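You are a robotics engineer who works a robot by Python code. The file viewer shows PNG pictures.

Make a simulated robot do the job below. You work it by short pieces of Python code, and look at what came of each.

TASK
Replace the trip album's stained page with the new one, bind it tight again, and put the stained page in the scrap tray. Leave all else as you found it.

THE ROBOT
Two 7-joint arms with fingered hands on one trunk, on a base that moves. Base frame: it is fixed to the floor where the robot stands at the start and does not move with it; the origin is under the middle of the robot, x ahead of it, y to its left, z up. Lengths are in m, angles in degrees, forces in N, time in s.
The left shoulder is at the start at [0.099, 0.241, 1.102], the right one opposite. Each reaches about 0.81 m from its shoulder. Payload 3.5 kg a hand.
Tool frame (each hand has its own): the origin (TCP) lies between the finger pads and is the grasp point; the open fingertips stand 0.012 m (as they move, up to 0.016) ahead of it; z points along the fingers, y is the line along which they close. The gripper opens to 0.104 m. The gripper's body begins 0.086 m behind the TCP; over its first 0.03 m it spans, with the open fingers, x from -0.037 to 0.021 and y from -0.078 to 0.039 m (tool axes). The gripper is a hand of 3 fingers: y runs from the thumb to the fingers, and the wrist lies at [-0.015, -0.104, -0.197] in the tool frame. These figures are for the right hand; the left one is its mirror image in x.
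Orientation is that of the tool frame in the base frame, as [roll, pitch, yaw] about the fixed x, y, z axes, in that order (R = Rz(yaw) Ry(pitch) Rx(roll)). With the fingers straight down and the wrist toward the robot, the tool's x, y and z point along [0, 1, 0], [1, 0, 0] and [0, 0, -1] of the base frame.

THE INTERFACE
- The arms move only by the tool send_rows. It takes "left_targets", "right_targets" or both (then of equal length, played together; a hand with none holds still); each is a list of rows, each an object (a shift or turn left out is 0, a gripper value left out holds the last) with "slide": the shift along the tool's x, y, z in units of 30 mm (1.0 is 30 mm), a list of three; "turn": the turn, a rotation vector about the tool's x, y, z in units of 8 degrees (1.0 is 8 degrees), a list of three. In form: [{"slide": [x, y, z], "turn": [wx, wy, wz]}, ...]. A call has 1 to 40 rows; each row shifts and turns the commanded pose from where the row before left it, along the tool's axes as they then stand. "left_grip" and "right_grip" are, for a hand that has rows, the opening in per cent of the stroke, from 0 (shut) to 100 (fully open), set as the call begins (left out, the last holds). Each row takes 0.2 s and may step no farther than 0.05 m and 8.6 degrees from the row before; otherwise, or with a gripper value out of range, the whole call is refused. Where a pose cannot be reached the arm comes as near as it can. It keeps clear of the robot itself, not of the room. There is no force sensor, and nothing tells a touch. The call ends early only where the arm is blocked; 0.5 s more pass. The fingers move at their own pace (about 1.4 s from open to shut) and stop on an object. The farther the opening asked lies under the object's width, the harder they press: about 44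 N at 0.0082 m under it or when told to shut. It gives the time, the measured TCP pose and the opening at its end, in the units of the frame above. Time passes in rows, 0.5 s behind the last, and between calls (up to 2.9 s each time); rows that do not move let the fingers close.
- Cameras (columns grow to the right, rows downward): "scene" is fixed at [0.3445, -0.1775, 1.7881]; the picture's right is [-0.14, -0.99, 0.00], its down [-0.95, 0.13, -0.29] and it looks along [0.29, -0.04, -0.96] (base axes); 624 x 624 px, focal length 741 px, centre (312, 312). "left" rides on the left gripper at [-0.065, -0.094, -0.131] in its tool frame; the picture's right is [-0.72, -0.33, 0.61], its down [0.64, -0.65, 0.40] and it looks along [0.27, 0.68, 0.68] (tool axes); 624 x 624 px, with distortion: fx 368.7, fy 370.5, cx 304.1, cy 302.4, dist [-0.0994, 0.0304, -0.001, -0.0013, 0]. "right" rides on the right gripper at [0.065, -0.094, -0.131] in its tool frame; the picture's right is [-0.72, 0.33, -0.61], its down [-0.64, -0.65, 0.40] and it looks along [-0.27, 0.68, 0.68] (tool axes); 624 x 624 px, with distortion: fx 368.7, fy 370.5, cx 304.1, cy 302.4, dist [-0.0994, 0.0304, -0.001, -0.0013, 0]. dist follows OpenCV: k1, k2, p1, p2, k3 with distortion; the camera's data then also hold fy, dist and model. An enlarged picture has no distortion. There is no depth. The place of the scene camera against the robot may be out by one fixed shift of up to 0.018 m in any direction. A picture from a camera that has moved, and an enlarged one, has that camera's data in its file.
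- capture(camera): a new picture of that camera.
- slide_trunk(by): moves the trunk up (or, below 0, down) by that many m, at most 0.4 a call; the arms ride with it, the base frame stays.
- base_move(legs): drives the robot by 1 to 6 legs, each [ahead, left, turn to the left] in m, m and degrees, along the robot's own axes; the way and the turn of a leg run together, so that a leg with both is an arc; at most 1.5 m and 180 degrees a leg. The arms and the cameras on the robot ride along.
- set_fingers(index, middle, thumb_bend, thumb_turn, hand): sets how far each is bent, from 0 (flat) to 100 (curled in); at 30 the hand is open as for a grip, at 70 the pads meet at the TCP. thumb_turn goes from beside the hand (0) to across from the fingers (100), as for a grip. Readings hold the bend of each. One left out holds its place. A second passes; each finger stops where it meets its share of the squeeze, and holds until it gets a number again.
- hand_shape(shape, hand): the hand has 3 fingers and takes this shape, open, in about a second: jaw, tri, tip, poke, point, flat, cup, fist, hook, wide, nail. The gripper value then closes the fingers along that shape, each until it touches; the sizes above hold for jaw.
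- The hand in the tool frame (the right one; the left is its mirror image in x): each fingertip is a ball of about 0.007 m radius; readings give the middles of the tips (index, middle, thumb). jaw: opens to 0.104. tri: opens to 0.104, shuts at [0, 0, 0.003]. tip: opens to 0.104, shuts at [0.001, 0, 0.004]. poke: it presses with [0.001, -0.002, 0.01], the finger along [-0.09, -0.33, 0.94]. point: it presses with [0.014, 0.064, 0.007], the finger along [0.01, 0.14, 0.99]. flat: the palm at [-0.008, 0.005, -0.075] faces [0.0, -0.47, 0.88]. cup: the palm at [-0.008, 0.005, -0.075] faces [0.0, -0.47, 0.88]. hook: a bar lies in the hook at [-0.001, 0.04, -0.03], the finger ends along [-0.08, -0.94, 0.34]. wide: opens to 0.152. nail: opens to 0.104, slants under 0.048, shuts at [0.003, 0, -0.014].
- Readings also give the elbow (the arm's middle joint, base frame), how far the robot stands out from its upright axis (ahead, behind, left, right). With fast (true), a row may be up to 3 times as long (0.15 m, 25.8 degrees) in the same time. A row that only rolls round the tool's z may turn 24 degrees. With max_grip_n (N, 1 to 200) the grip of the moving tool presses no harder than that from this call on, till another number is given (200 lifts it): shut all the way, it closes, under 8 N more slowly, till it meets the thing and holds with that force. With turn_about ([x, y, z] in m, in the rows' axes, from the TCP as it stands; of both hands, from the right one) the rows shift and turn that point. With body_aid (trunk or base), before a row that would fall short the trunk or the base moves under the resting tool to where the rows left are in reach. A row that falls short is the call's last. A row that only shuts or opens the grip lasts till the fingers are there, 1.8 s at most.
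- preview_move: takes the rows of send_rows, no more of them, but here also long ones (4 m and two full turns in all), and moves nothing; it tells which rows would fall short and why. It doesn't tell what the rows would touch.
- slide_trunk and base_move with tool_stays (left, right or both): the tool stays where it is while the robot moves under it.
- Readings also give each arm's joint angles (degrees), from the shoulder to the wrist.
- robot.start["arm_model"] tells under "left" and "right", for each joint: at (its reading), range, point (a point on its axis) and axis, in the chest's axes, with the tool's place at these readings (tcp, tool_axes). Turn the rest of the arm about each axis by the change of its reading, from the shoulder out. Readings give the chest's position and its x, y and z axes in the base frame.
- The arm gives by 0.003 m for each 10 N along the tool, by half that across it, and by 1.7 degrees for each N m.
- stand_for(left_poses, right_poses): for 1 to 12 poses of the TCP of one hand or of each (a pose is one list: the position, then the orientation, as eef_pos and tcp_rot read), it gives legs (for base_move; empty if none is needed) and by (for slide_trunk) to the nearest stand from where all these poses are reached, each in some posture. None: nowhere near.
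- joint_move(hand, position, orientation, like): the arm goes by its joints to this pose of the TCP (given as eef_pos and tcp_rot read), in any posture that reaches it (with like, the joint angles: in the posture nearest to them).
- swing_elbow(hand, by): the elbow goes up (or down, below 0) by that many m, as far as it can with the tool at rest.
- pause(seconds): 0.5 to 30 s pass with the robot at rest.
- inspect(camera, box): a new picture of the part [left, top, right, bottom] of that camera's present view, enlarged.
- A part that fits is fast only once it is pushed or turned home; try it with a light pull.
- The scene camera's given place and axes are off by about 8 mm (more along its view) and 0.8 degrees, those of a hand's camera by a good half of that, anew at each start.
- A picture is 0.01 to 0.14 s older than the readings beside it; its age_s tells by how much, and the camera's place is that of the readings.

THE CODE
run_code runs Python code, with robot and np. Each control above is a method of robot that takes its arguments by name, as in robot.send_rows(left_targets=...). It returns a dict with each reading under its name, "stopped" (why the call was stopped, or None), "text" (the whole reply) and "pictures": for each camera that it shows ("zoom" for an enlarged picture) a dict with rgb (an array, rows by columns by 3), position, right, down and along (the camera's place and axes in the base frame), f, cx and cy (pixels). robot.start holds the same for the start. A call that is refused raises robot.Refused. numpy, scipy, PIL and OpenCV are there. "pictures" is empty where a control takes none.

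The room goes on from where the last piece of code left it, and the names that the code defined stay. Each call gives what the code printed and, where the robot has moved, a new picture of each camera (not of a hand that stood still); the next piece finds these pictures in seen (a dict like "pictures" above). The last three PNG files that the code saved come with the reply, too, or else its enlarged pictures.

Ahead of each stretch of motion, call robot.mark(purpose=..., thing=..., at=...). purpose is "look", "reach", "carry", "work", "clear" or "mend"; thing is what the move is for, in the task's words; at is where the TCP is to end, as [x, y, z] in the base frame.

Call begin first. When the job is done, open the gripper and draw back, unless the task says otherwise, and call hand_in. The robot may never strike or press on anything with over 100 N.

Request:
begin()

```text
The code runs in /workdir/runs/start0.
clock: 0.0
left_eef_pos: [0.5649, 0.0176, 1.1985]
left_tcp_rot: [-180.0, -0.1, 90.1]
left_width: 0.1038
left_shape: jaw
left_bend: [30.0, 30.0, 30.0, 97.0]
left_fingertips: [[-0.0053, 0.0579, 0.0033], [0.0106, 0.0584, 0.0033], [0.0006, -0.058, 0.002]]
left_joint angles: [120.0, 1.2, -51.2, 69.2, 54.6, -115.2, 52.8]
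left_elbow: [0.3804, 0.2239, 1.2088]
right_eef_pos: [0.3773, -0.3751, 1.0663]
right_tcp_rot: [-180.0, 0.0, 90.1]
right_width: 0.1031
right_shape: jaw
right_bend: [30.0, 30.0, 30.0, 97.0]
right_fingertips: [[0.0063, 0.0582, 0.0027], [-0.0106, 0.0594, 0.0033], [-0.0001, -0.059, 0.0022]]
right_joint angles: [21.7, 82.0, 37.9, 133.9, 91.5, -101.7, 39.7]
right_elbow: [0.1237, -0.5425, 1.0803]
trunk travel left (down, up): [-0.2, 0.554]
robot x, y, heading: [-0.0014, -0.0015, 0.1]
stands out: [0.641, 0.24, 0.306, 0.611]
chest position: [0.08, 0.0012, 1.1058]
chest axes: [[0.9752, 0.0, -0.2213], [0.0, 1.0, 0.0], [0.2213, 0.0, 0.9752]]
at 0 s; pictures: scene, right, left
```

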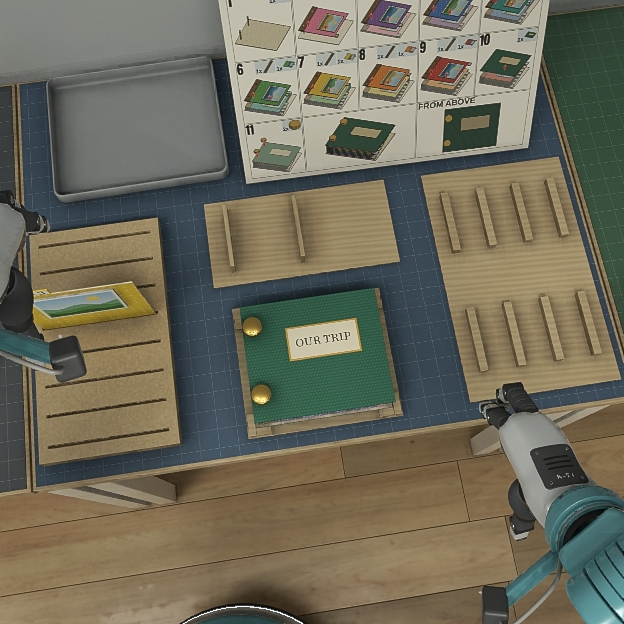

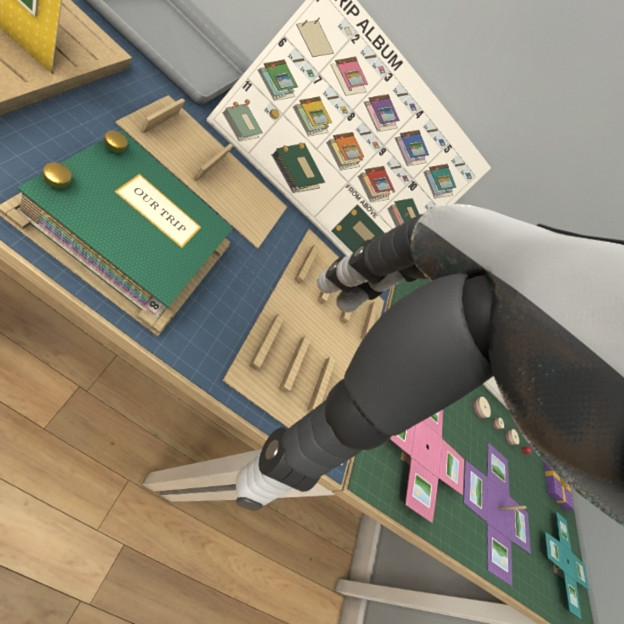

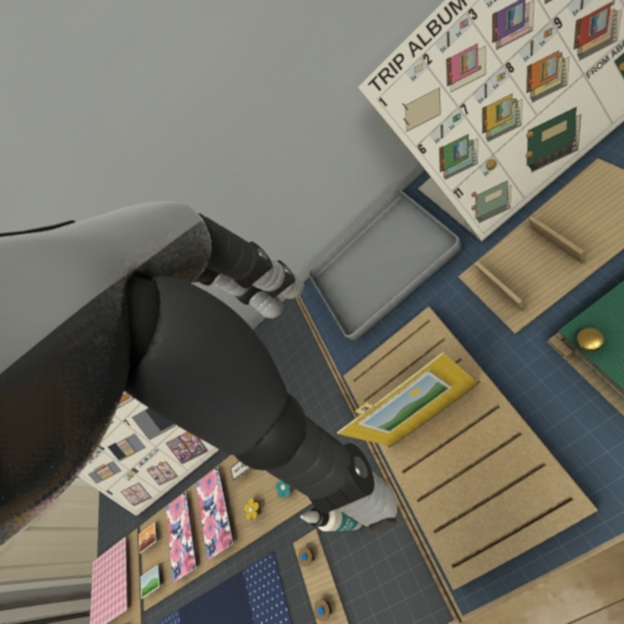

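```python
from PIL import Image
import cv2
print(robot.start.keys())
for k,v in robot.start['pictures'].items():
    print(k,{a:b for a,b in v.items() if a!='rgb'})
print(robot.start['arm_model'])
def zoom(cam,box,name):
    r=robot.inspect(camera=cam,box=box)
    p=r['pictures']['zoom']
    Image.fromarray(p['rgb']).save(name+'.png')
    return p
z1=zoom('scene',[220,270,420,470],'z1')
z2=zoom('scene',[220,0,560,200],'z2')
z3=zoom('right',[0,110,240,350],'z3')
print({a:b for a,b in z1.items() if a!='rgb'}, z1['rgb'].shape,z2['rgb'].shape)
```

```text
dict_keys(['stopped', 'text', 'clock', 'left_eef_pos', 'left_tcp_rot', 'left_width', 'left_shape', 'left_bend', 'left_fingertips', 'left_joint angles', 'left_elbow', 'right_eef_pos', 'right_tcp_rot', 'right_width', 'right_shape', 'right_bend', 'right_fingertips', 'right_joint angles', 'right_elbow', 'trunk travel left (down, up)', 'robot x, y, heading', 'stands out', 'chest position', 'chest axes', 'pictures', 'arm_model'])
scene {'position': array([ 0.3445, -0.1775,  1.7881]), 'right': array([-0.1367, -0.9906,  0.    ]), 'down': array([-0.9487,  0.1309, -0.2879]), 'along': array([ 0.2852, -0.0394, -0.9577]), 'f': 741.1, 'cx': 312.0, 'cy': 312.0, 'age_s': 0.113}
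right {'position': array([ 0.2846, -0.3104,  1.1982]), 'right': array([ 0.3267, -0.7195,  0.6128]), 'down': array([-0.6523, -0.6409, -0.4047]), 'along': array([ 0.6839, -0.2676, -0.6788]), 'f': 368.7, 'cx': 304.1, 'cy': 302.4, 'fy': 370.5, 'dist': array([-0.0994,  0.0304, -0.001 , -0.0013,  0.    ]), 'model': 'radial', 'age_s': 0.114}
left {'position': array([ 0.471 , -0.0472,  1.3313]), 'right': array([-0.3257, -0.7207, -0.6121]), 'down': array([-0.6553,  0.6388, -0.4033]), 'along': array([ 0.6816,  0.2697, -0.6802]), 'f': 368.7, 'cx': 304.1, 'cy': 302.4, 'fy': 370.5, 'dist': array([-0.0994,  0.0304, -0.001 , -0.0013,  0.    ]), 'model': 'radial', 'age_s': 0.099}
{'left': {'at': [119.97, 1.23, -51.23, 69.16, 54.59, -115.17, 52.8], 'range': [[-66.0, 170.0], [-23.0, 147.0], [-147.0, 147.0], [2.0, 144.0], [-164.0, 164.0], [-115.0, 115.0], [-172.0, 172.0]], 'point': [[0.02, 0.1735, 0.0], [0.02, 0.2405, 0.0], [0.0984, 0.2425, 0.0452], [0.2727, 0.2246, 0.1664], [0.3016, 0.1689, 0.2359], [0.3071, 0.0324, 0.367], [0.3491, 0.0325, 0.3315]], 'axis': [[0.0, -1.0, 0.0], [-0.4995, 0.0, 0.8663], [-0.8661, -0.0214, -0.4994], [0.4011, -0.626, -0.6688], [-0.0294, 0.7209, -0.6924], [-0.5138, -0.6051, -0.6082], [-0.7635, -0.0008, 0.6458]], 'slides': [False, False, False, False, False, False, False], 'tcp': [0.4526, 0.0175, 0.1977], 'tool_axes': [[-0.001, 1.0, 0.0001], [0.9752, 0.0009, 0.2211], [0.2211, 0.0003, -0.9752]]}, 'right': {'at': [21.68, 82.03, 37.87, 133.94, 91.52, -101.73, 39.68], 'range': [[-66.0, 170.0], [-23.0, 147.0], [-147.0, 147.0], [2.0, 144.0], [-164.0, 164.0], [-115.0, 115.0], [-172.0, 172.0]], 'point': [[0.02, -0.1735, 0.0], [0.02, -0.2405, 0.0], [0.0246, -0.3301, -0.0117], [0.0501, -0.5417, -0.0142], [0.0908, -0.5081, 0.0631], [0.1534, -0.3896, 0.1968], [0.1954, -0.3896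, 0.1613]], 'axis': [[0.0, -1.0, 0.0], [-0.9293, 0.0, -0.3694], [0.0512, -0.9903, -0.1288], [-0.8593, -0.1094, 0.4997], [0.331, 0.6259, 0.7062], [0.4126, -0.769, 0.4882], [0.7637, -0.0001, -0.6456]], 'slides': [False, False, False, False, False, False, False], 'tcp': [0.2989, -0.3745, 0.0275], 'tool_axes': [[-0.0005, 1.0, -0.0008], [0.9752, 0.0007, 0.2213], [0.2213, -0.0007, -0.9752]]}}
{'position': array([ 0.3445, -0.1775,  1.7881]), 'right': array([-0.1367, -0.9906,  0.    ]), 'down': array([-0.9487,  0.1309, -0.2879]), 'along': array([ 0.2852, -0.0394, -0.9577]), 'f': 2312.2, 'cx': 287.0, 'cy': 131.0, 'age_s': 0.113} (624, 624, 3) (624, 624, 3)
at 0 s; pictures: z1.png, z2.png, z3.png
```

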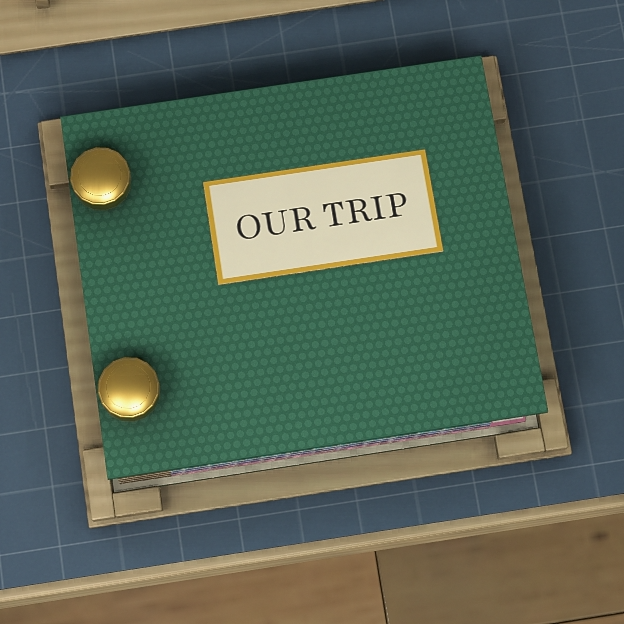

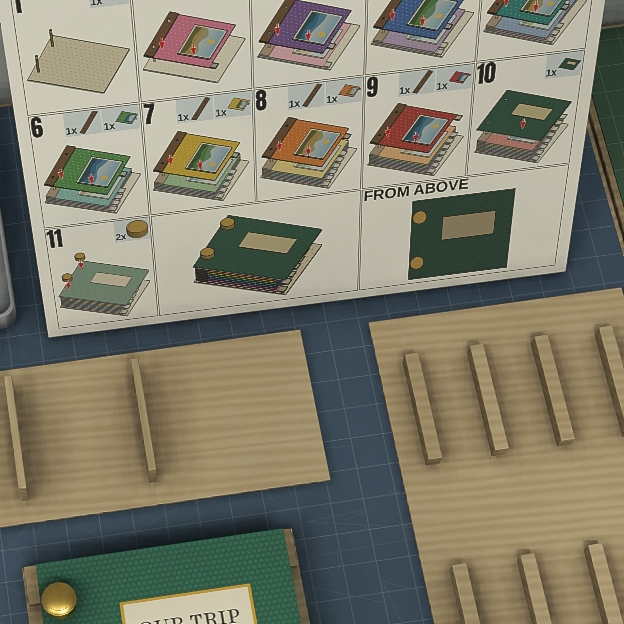

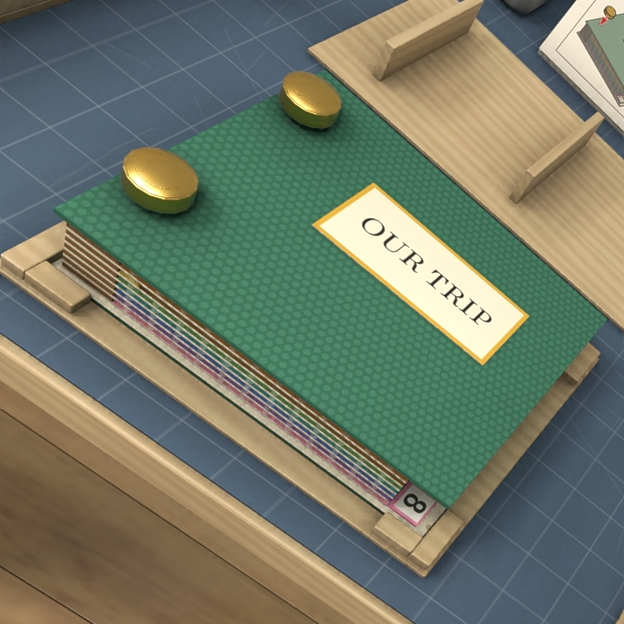

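```python
z1=zoom('right',[210,0,490,280],'z1')
z2=zoom('left',[360,0,620,260],'z2')
z3=zoom('right',[10,170,120,280],'z3')
```

```text
at 0 s; pictures: z1.png, z2.png, z3.png
```

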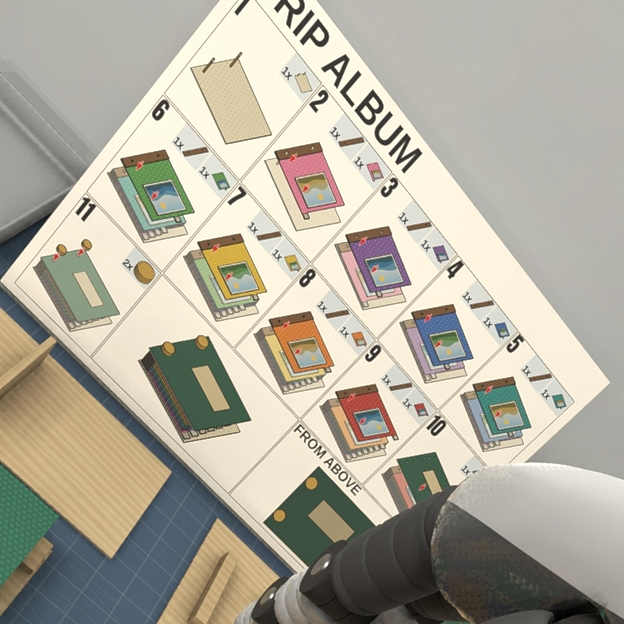

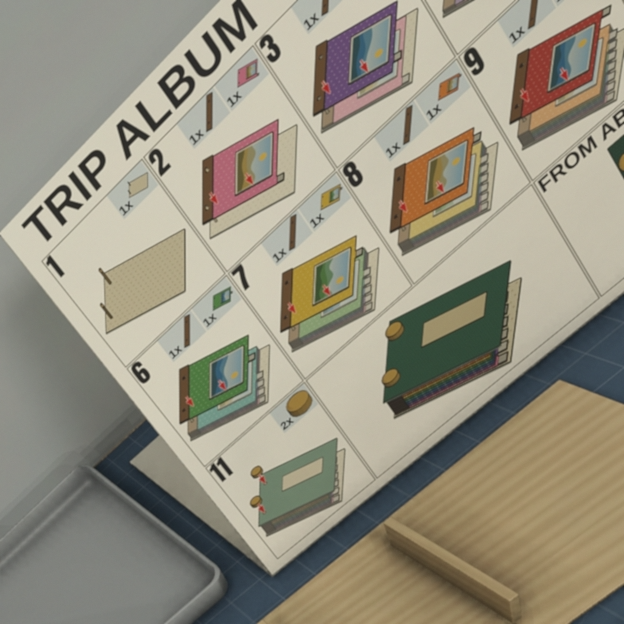

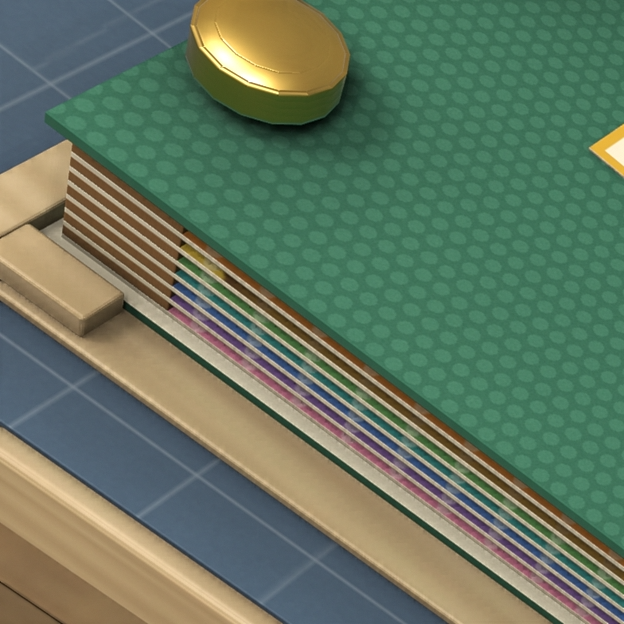

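```python
z1=zoom('scene',[20,230,180,390],'z1')
z2=zoom('left',[330,320,490,480],'z2')
z3=zoom('scene',[230,60,370,200],'z3')
```

```text
at 0 s; pictures: z1.png, z2.png, z3.png
```

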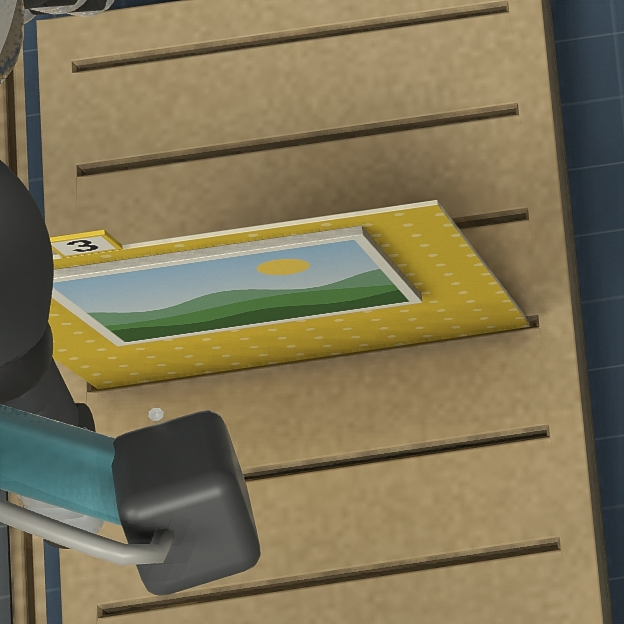

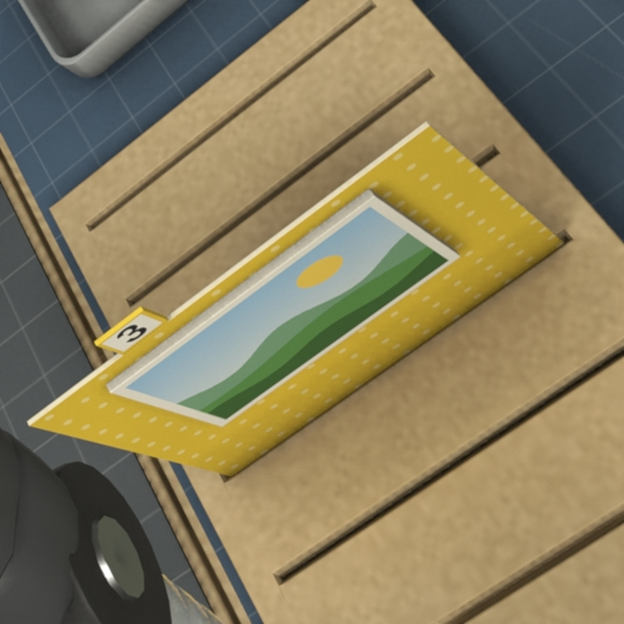

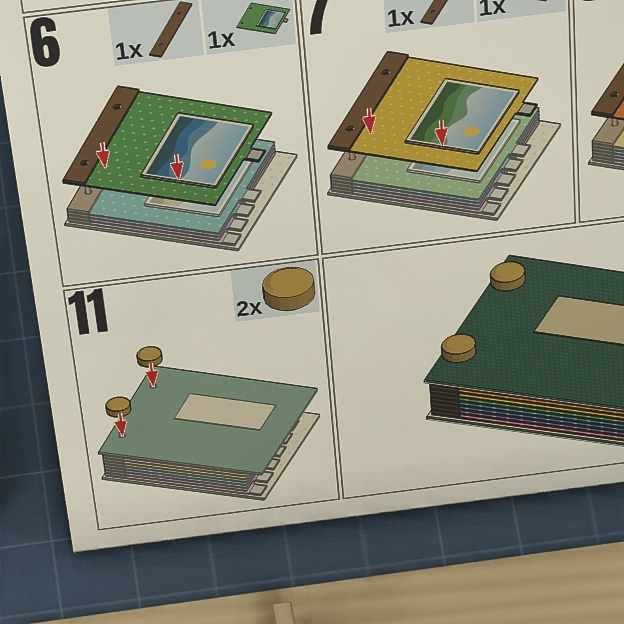

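```python
z1=zoom('right',[90,240,190,340],'z1')
z2=zoom('scene',[410,150,624,410],'z2')
z3=zoom('scene',[195,130,405,340],'z3')
```

```text
at 0 s; pictures: z1.png, z2.png, z3.png
```

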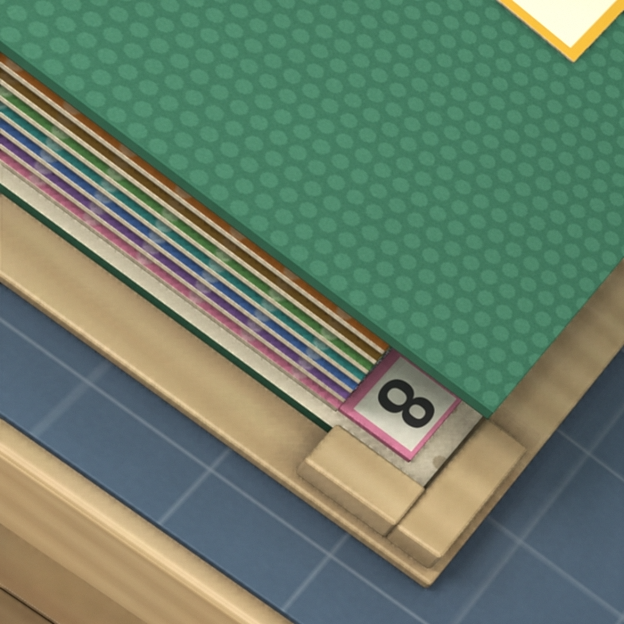

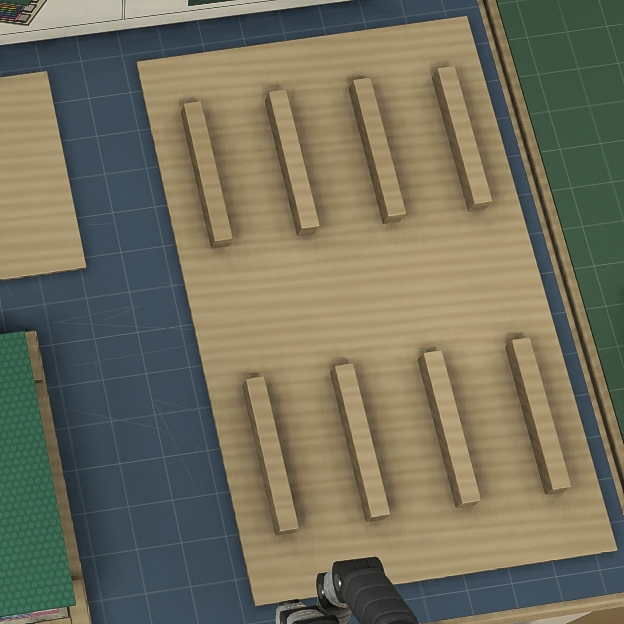

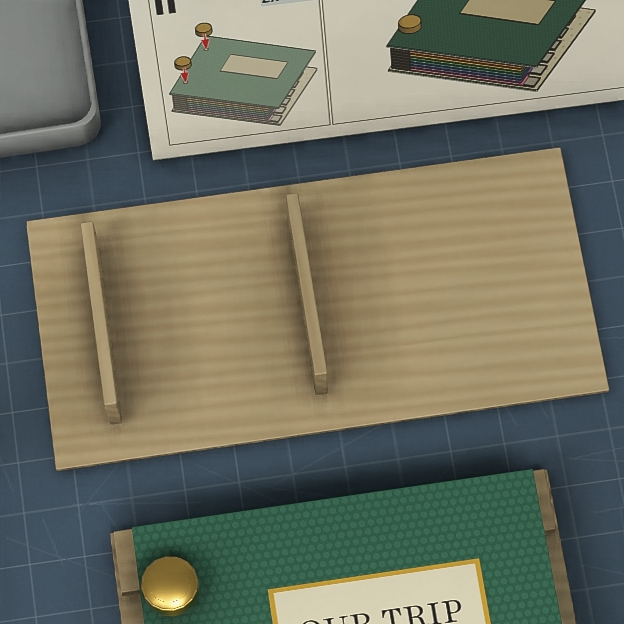

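```python
z1=zoom('left',[530,300,624,394],'z1')
z2=zoom('scene',[225,345,329,449],'z2')
z3=zoom('scene',[410,30,530,150],'z3')
```

```text
at 0 s; pictures: z1.png, z2.png, z3.png
```

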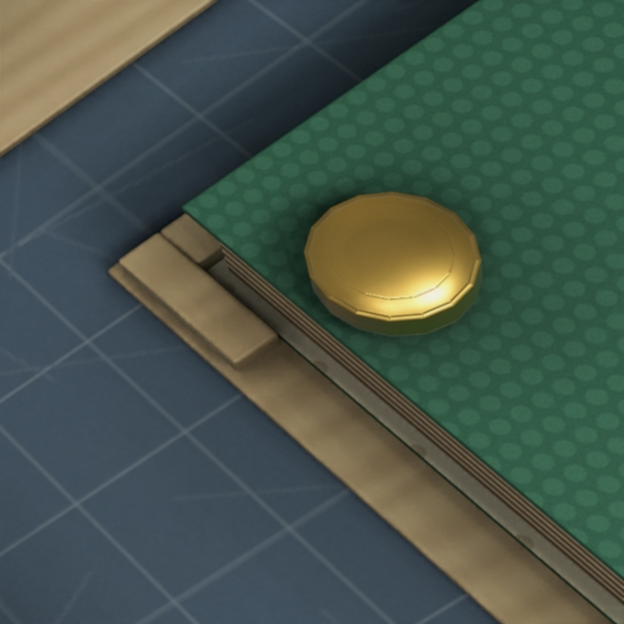

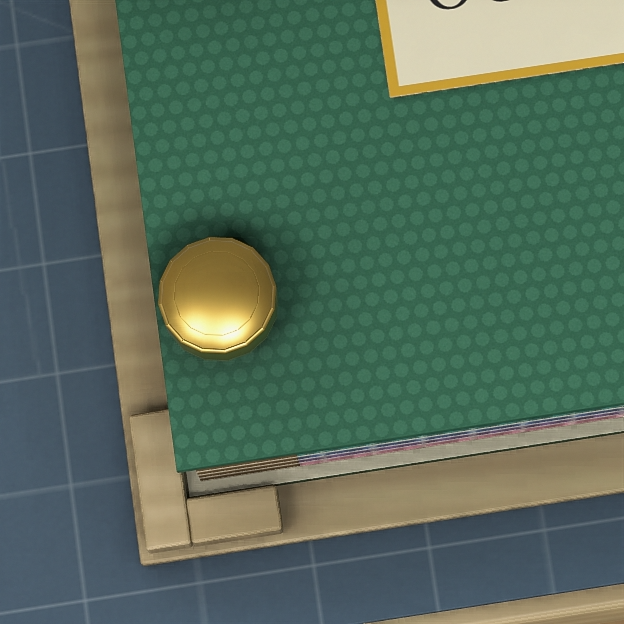

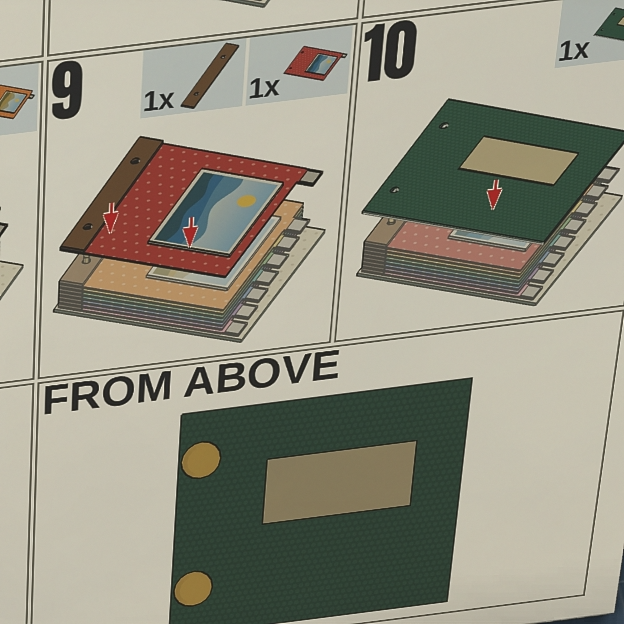

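```python
from scipy.spatial.transform import Rotation as Rot
np.set_printoptions(precision=4,suppress=True,linewidth=150)
def ray(p,u,v):
    if 'dist' in p and p.get('dist') is not None:
        K=np.array([[p['f'],0,p['cx']],[0,p.get('fy',p['f']),p['cy']],[0,0,1]])
        q=cv2.undistortPoints(np.array([[[u,v]]],float),K,np.array(p['dist']))[0,0]
    else:
        q=np.array([(u-p['cx'])/p['f'],(v-p['cy'])/p.get('fy',p['f'])])
    d=q[0]*np.array(p['right'])+q[1]*np.array(p['down'])+np.array(p['along'])
    return np.array(p['position'],float),d/np.linalg.norm(d)
def onz(p,u,v,z):
    o,d=ray(p,u,v); return o+d*(z-o[2])/d[2]
def tri(*obs):
    A=np.zeros((3,3));b=np.zeros(3);rs=[]
    for p,u,v in obs:
        o,d=ray(p,u,v);M=np.eye(3)-np.outer(d,d);A+=M;b+=M@o;rs.append((o,M))
    x=np.linalg.solve(A,b)
    return x,[float(round(np.linalg.norm(M@(x-o))*1000,1)) for o,M in rs]
def proj(p,X):
    X=np.array(X,float)-p['position']
    x,y,z=X@p['right'],X@p['down'],X@p['along']
    x/=z;y/=z
    if 'dist' in p and p.get('dist') is not None:
        k1,k2,p1,p2,k3=p['dist'];r2=x*x+y*y;k=1+k1*r2+k2*r2*r2
        x,y=x*k+2*p1*x*y+p2*(r2+2*x*x),y*k+p1*(r2+2*y*y)+2*p2*x*y
    return np.array([p['cx']+p['f']*x,p['cy']+p.get('fy',p['f'])*y])
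def insp(cam,box):
    return robot.inspect(camera=cam,box=box)['pictures']['zoom']
A=insp('scene',[220,270,420,470]);B=insp('right',[0,110,240,350]);C=insp('left',[530,300,624,394])
for p in (B,C):print({a:b for a,b in p.items() if a!='rgb'})
for n,a,b in [('cBL',(107,479),(55,210)),('cBR',(548,412),(453,503)),('cTR',(482,57),(607,318)),('lTL',(203,181),(374,183)),('lTR',(425,150),(529,315)),('lBR',(443,251),(485,364)),('lBL',(219,285),(312,224)),('capfar',(100,175),(311,93)),('capnear',(128,386),(160,174)),('baseBR',(571,453),(424,574))]:
    print(n,tri((A,*a),(B,*b)))
print('cTL',tri((A,62,117),(C,184,207)))
print('capfar',tri((A,100,175),(C,393,252)),tri((B,311,93),(C,393,252)))
S=robot.start['pictures']['scene'];R0=robot.start['pictures']['right'];L0=robot.start['pictures']['left']
Image.fromarray(S['rgb']).resize((1248,1248),Image.LANCZOS).save('z1.png')
```

```text
{'position': array([ 0.2846, -0.3104,  1.1982]), 'right': array([ 0.3267, -0.7195,  0.6128]), 'down': array([-0.6523, -0.6409, -0.4047]), 'along': array([ 0.6839, -0.2676, -0.6788]), 'f': 879.3, 'cx': 777.5, 'cy': 496.3, 'age_s': 0.114}
{'position': array([ 0.471 , -0.0472,  1.3313]), 'right': array([-0.3257, -0.7207, -0.6121]), 'down': array([-0.6553,  0.6388, -0.4033]), 'along': array([ 0.6816,  0.2697, -0.6802]), 'f': 2099.6, 'cx': -1337.1, 'cy': 38.5, 'age_s': 0.099}
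cBL (array([ 0.4928, -0.127 ,  0.8432]), [5.3, 5.3])
cBR (array([ 0.4901, -0.3085,  0.8611]), [4.7, 4.7])
cTR (array([ 0.6445, -0.3061,  0.8548]), [3.5, 3.5])
lTL (array([ 0.6095, -0.1822,  0.8494]), [4.7, 4.7])
lTR (array([ 0.6077, -0.2762,  0.8544]), [4.1, 4.1])
lBR (array([ 0.5636, -0.2775,  0.8552]), [4.8, 4.8])
lBL (array([ 0.5641, -0.183 ,  0.8504]), [4.8, 4.8])
capfar (array([ 0.6144, -0.1395,  0.8621]), [4.3, 4.3])
capnear (array([ 0.5258, -0.1405,  0.8595]), [4.6, 4.6])
baseBR (array([ 0.478 , -0.3202,  0.8199]), [4.2, 4.2])
cTL (array([ 0.6276, -0.1248,  0.8843]), [4.4, 4.4])
capfar (array([ 0.5958, -0.1378,  0.9043]), [3.9, 3.9]) (array([ 0.6031, -0.1466,  0.873 ]), [3.3, 3.3])
at 0 s; pictures: z1.png
```

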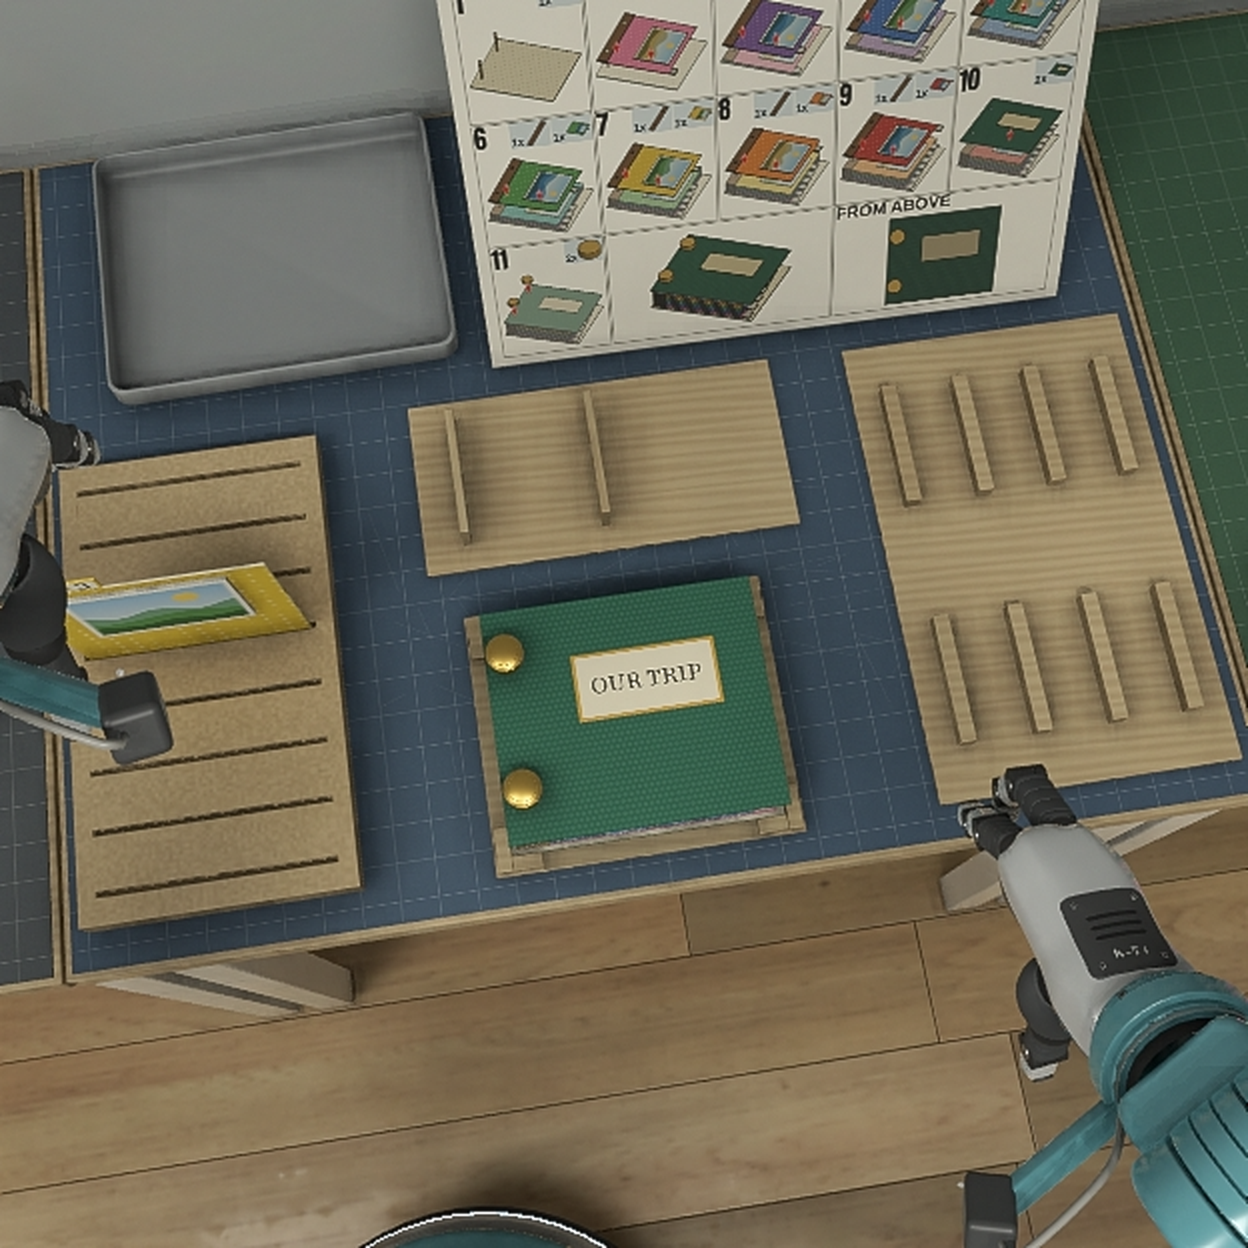

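```python
import time
t=time.time()
def tiles(cam,n=4,box=(0,0,624,624),ov=8):
    out=[]
    w=(box[2]-box[0])/n;h=(box[3]-box[1])/n
    for i in range(n):
        for j in range(n):
            b=[max(0,box[0]+j*w-ov),max(0,box[1]+i*h-ov),min(624,box[0]+(j+1)*w+ov),min(624,box[1]+(i+1)*h+ov)]
            out.append(insp(cam,[int(round(v)) for v in b]))
    return out
TS=tiles('scene',4);print(time.time()-t)
TR=tiles('right',4);TL=tiles('left',4);print(time.time()-t)
for p in TR: print(p['rgb'].shape,p['f'],p['cx'],p['cy'],p['along'])
z1=zoom('scene',[460,370,624,560],'z1')
z2=zoom('right',[220,190,560,530],'z2')
z3=zoom('left',[170,190,330,350],'z3')
```

```text
8.280278205871582
26.70665407180786
(624, 624, 3) 1242.8 1107.7 1098.3 [ 0.6839 -0.2676 -0.6788]
(624, 624, 3) 1252.5 565.3 1094.7 [ 0.6839 -0.2676 -0.6788]
(624, 624, 3) 1242.2 -0.1 1090.9 [ 0.6839 -0.2676 -0.6788]
(624, 624, 3) 1221.5 -533.4 1088.9 [ 0.6839 -0.2676 -0.6788]
(624, 624, 3) 1258.7 1108.4 559.5 [ 0.6839 -0.2676 -0.6788]
(624, 624, 3) 1298.2 566.7 559.3 [ 0.6839 -0.2676 -0.6788]
(624, 624, 3) 1286.5 0.2 558.6 [ 0.6839 -0.2676 -0.6788]
(624, 624, 3) 1231.4 -531.1 556.2 [ 0.6839 -0.2676 -0.6788]
(624, 624, 3) 1248.3 1104.2 -5.9 [ 0.6839 -0.2676 -0.6788]
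(624, 624, 3) 1291.1 566.7 -5.3 [ 0.6839 -0.2676 -0.6788]
(624, 624, 3) 1278.8 0.2 -4.3 [ 0.6839 -0.2676 -0.6788]
(624, 624, 3) 1221.5 -526.8 -1.9 [ 0.6839 -0.2676 -0.6788]
(624, 624, 3) 1230.9 1103.5 -540.8 [ 0.6839 -0.2676 -0.6788]
(624, 624, 3) 1238.6 564.4 -537.2 [ 0.6839 -0.2676 -0.6788]
(624, 624, 3) 1227.9 0.8 -532.6 [ 0.6839 -0.2676 -0.6788]
(624, 624, 3) 1220.3 -536.1 -537.4 [ 0.6839 -0.2676 -0.6788]
at 0 s; pictures: z1.png, z2.png, z3.png
```

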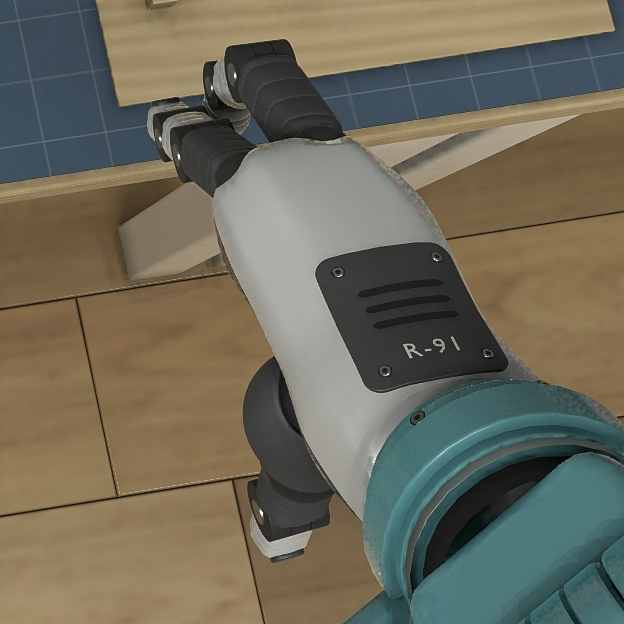

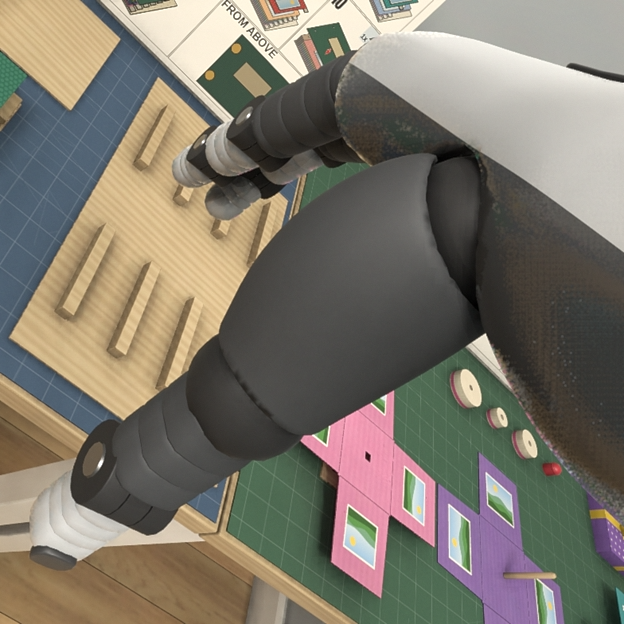

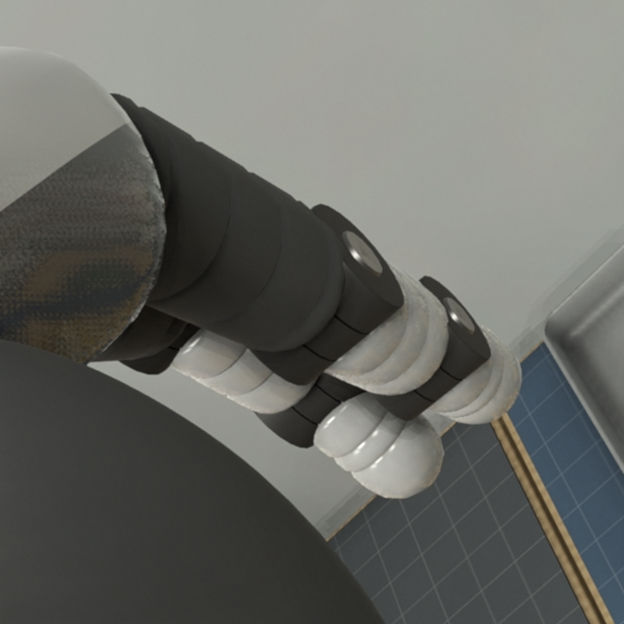

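```python
def projN(p,X):
    X=X-p['position']
    z=X@p['along']; x=X@p['right']/z; y=X@p['down']/z
    if p.get('dist') is not None:
        k1,k2,p1,p2,k3=p['dist'];r2=x*x+y*y;k=1+k1*r2+k2*r2*r2
        x,y=x*k+2*p1*x*y+p2*(r2+2*x*x),y*k+p1*(r2+2*y*y)+2*p2*x*y
    return p['cx']+p['f']*x,p['cy']+p.get('fy',p['f'])*y,z
PIX0=0.5   # pixel centre offset
def sample(ps,X):
    if isinstance(ps,dict): ps=[ps]
    out=np.zeros(X.shape[:2]+(3,),np.uint8);best=np.full(X.shape[:2],-1e9)
    for p in ps:
        u,v,z=projN(p,X);h,w=p['rgb'].shape[:2]
        m=np.minimum(np.minimum(u,w-u),np.minimum(v,h-v));m[z<=0]=-1e9
        sel=(m>1)&(m>best)
        if sel.any():
            im=cv2.remap(p['rgb'],(u-PIX0).astype(np.float32),(v-PIX0).astype(np.float32),cv2.INTER_CUBIC)
            out[sel]=im[sel];best[sel]=m[sel]
    return out
def ortho(ps,xr,yr,z,res):
    xs=np.arange(xr[1],xr[0],-res);ys=np.arange(yr[1],yr[0],-res)
    X=np.stack(list(np.meshgrid(xs,ys,indexing='ij'))+[np.full((len(xs),len(ys)),z)],-1)
    return sample(ps,X)
def gridon(im,xr,yr,res,step=0.05,lines=False):
    im=im.copy()
    for x in np.arange(np.ceil(xr[0]/step)*step,xr[1],step):
        r=int(round((xr[1]-x)/res));cv2.line(im,(0,r),(im.shape[1] if lines else 10,r),(255,0,0),1);cv2.putText(im,'%.3f'%x,(12,r+4),0,0.4,(255,255,0),1)
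    for y in np.arange(np.ceil(yr[0]/step)*step,yr[1],step):
        c=int(round((yr[1]-y)/res));cv2.line(im,(c,0),(c,im.shape[0] if lines else 10),(255,0,0),1);cv2.putText(im,'%.3f'%y,(c-20,22),0,0.4,(255,255,0),1)
    return im
def save(im,n): Image.fromarray(im).save(n+'.png')
xr=(0.43,1.0);yr=(-0.65,0.2)
for n,T in (('z1',TS),('z2',TR),('z3',TL)):
    save(gridon(ortho(T,xr,yr,0.82,0.0007),xr,yr,0.0007),n)
```

```text
at 0 s; pictures: z1.png, z2.png, z3.png
```

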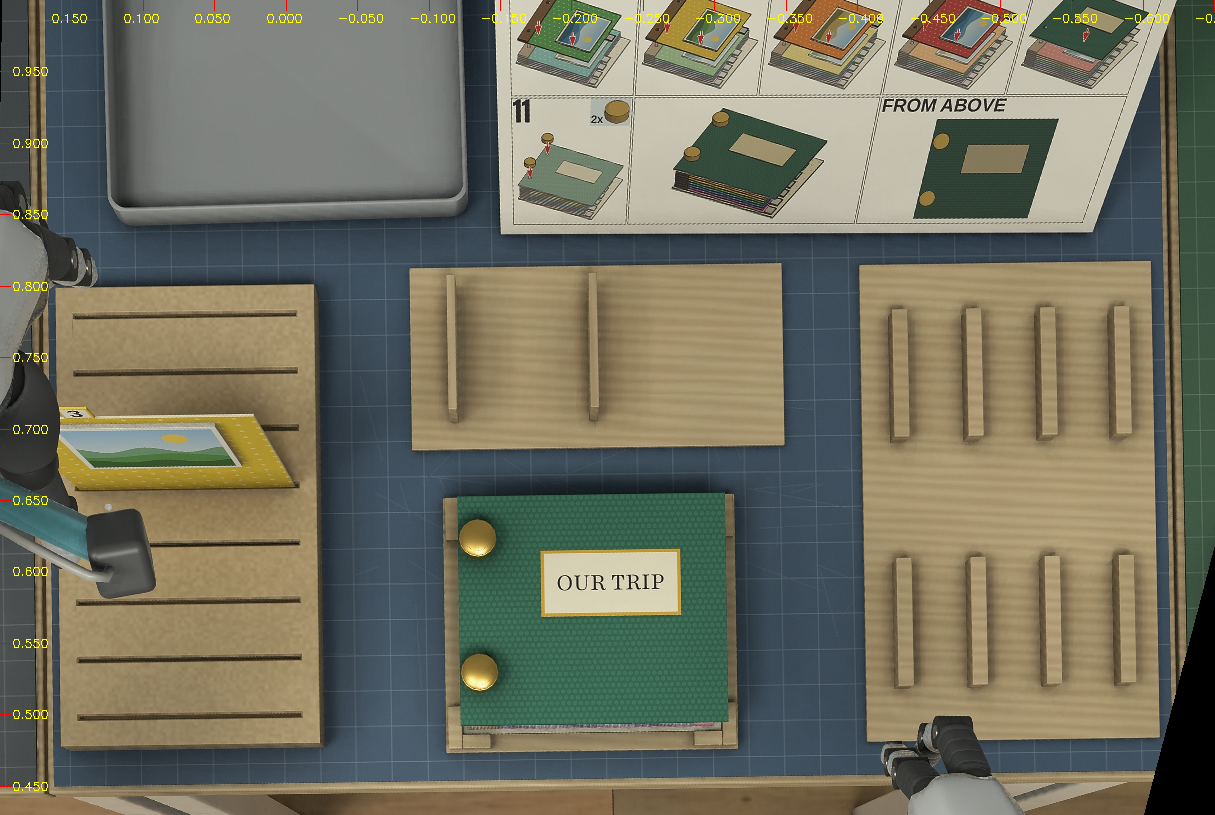

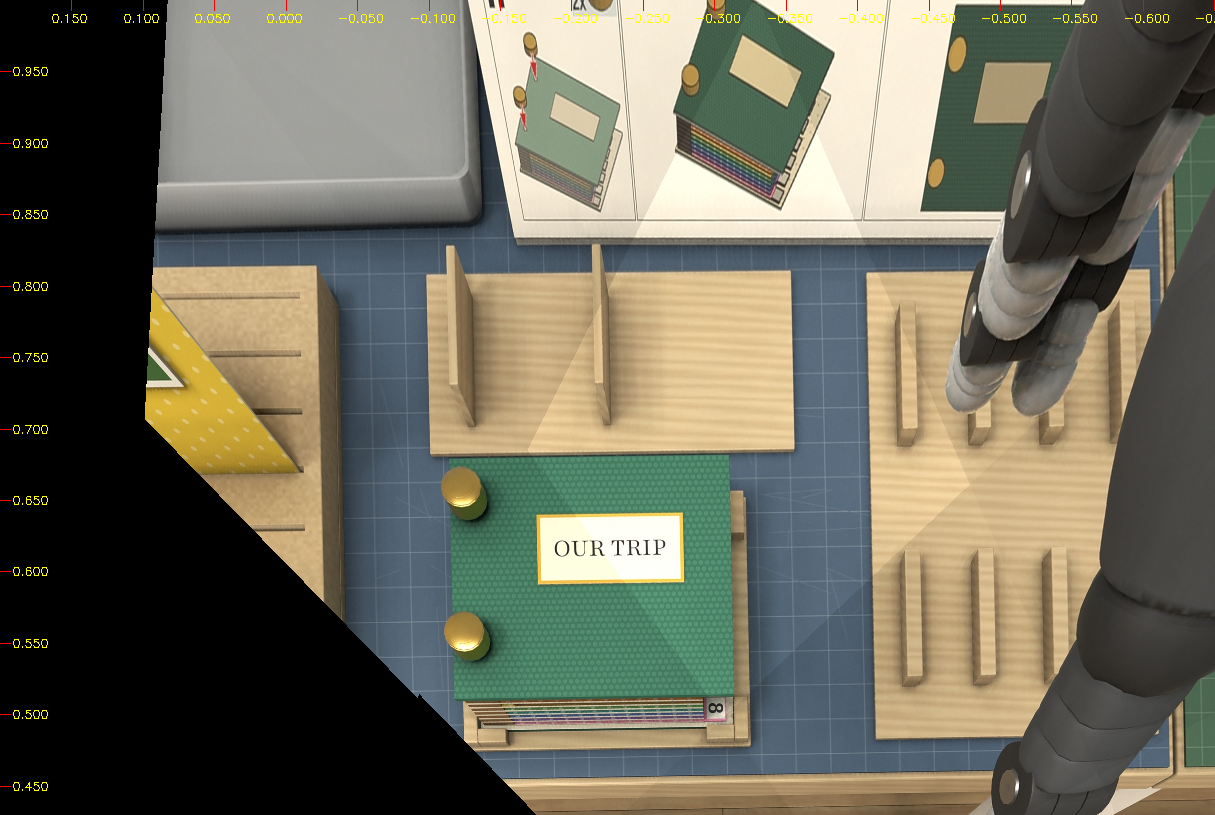

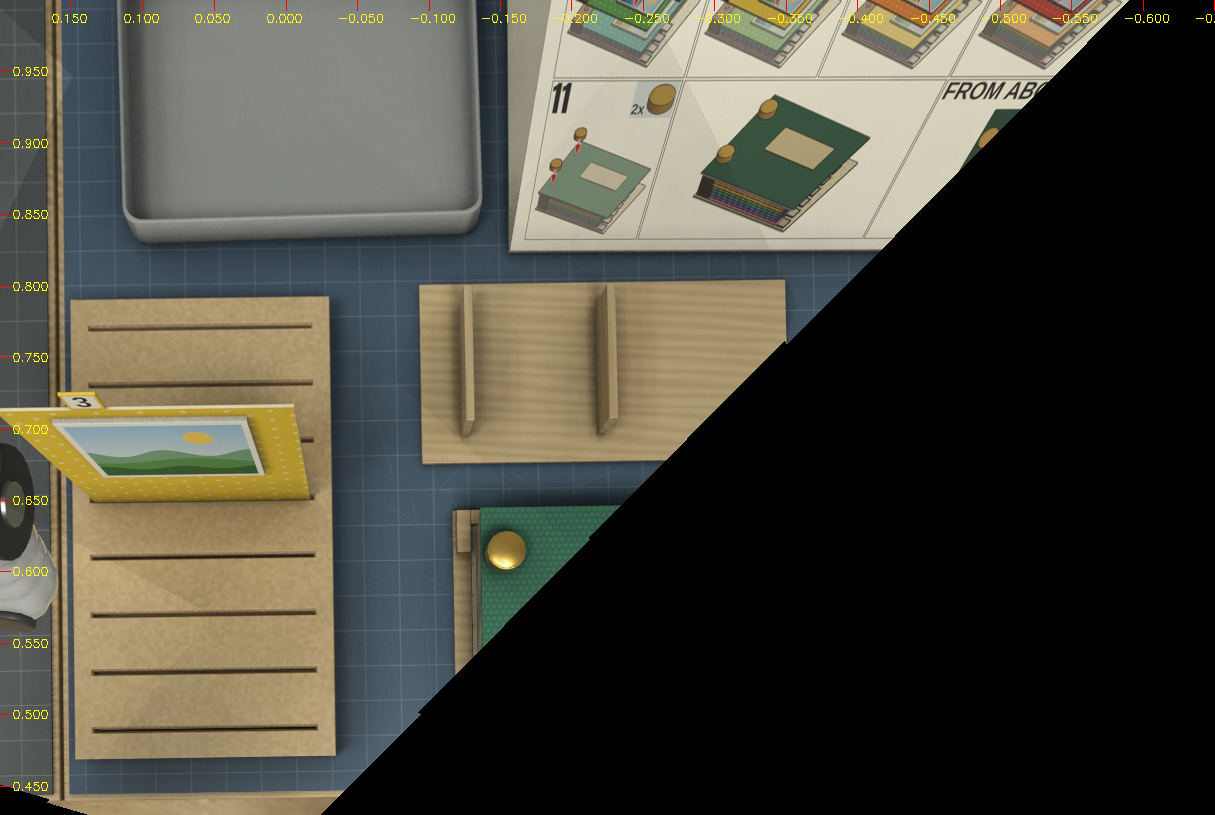

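```python
from scipy.optimize import least_squares
from scipy.ndimage import gaussian_filter,gaussian_filter1d
def camT(p):
    T=np.eye(4);M=np.stack([p['right'],p['down'],p['along']],1);U,_,Vt=np.linalg.svd(M);T[:3,:3]=U@Vt;T[:3,3]=p['position'];return T
def withT(ps,T):
    if isinstance(ps,dict): return withT([ps],T)[0]
    out=[]
    for p in ps:
        q=dict(p);q['position']=T[:3,3].copy();q['right']=T[:3,0].copy();q['down']=T[:3,1].copy();q['along']=T[:3,2].copy();out.append(q)
    return out
def mkT(v):
    T=np.eye(4);T[:3,:3]=Rot.from_rotvec(v[:3]).as_matrix();T[:3,3]=v[3:6];return T
def vecT(T): return np.r_[Rot.from_matrix(T[:3,:3]).as_rotvec(),T[:3,3]]
inv=np.linalg.inv
xr=(0.44,0.86);yr=(-0.45,0.05)
for n,T in (('z1',TS),('z2',TR),('z3',TL)):
    im=ortho(T,xr,yr,0.82,0.0004)
    g=im.astype(float).mean(2);h=np.clip(128+12*(gaussian_filter(g,1)-gaussian_filter(g,5)),0,255).astype(np.uint8)
    save(gridon(np.dstack([h]*3),xr,yr,0.0004,0.025),n)
```

```text
at 0 s; pictures: z1.png, z2.png, z3.png
```

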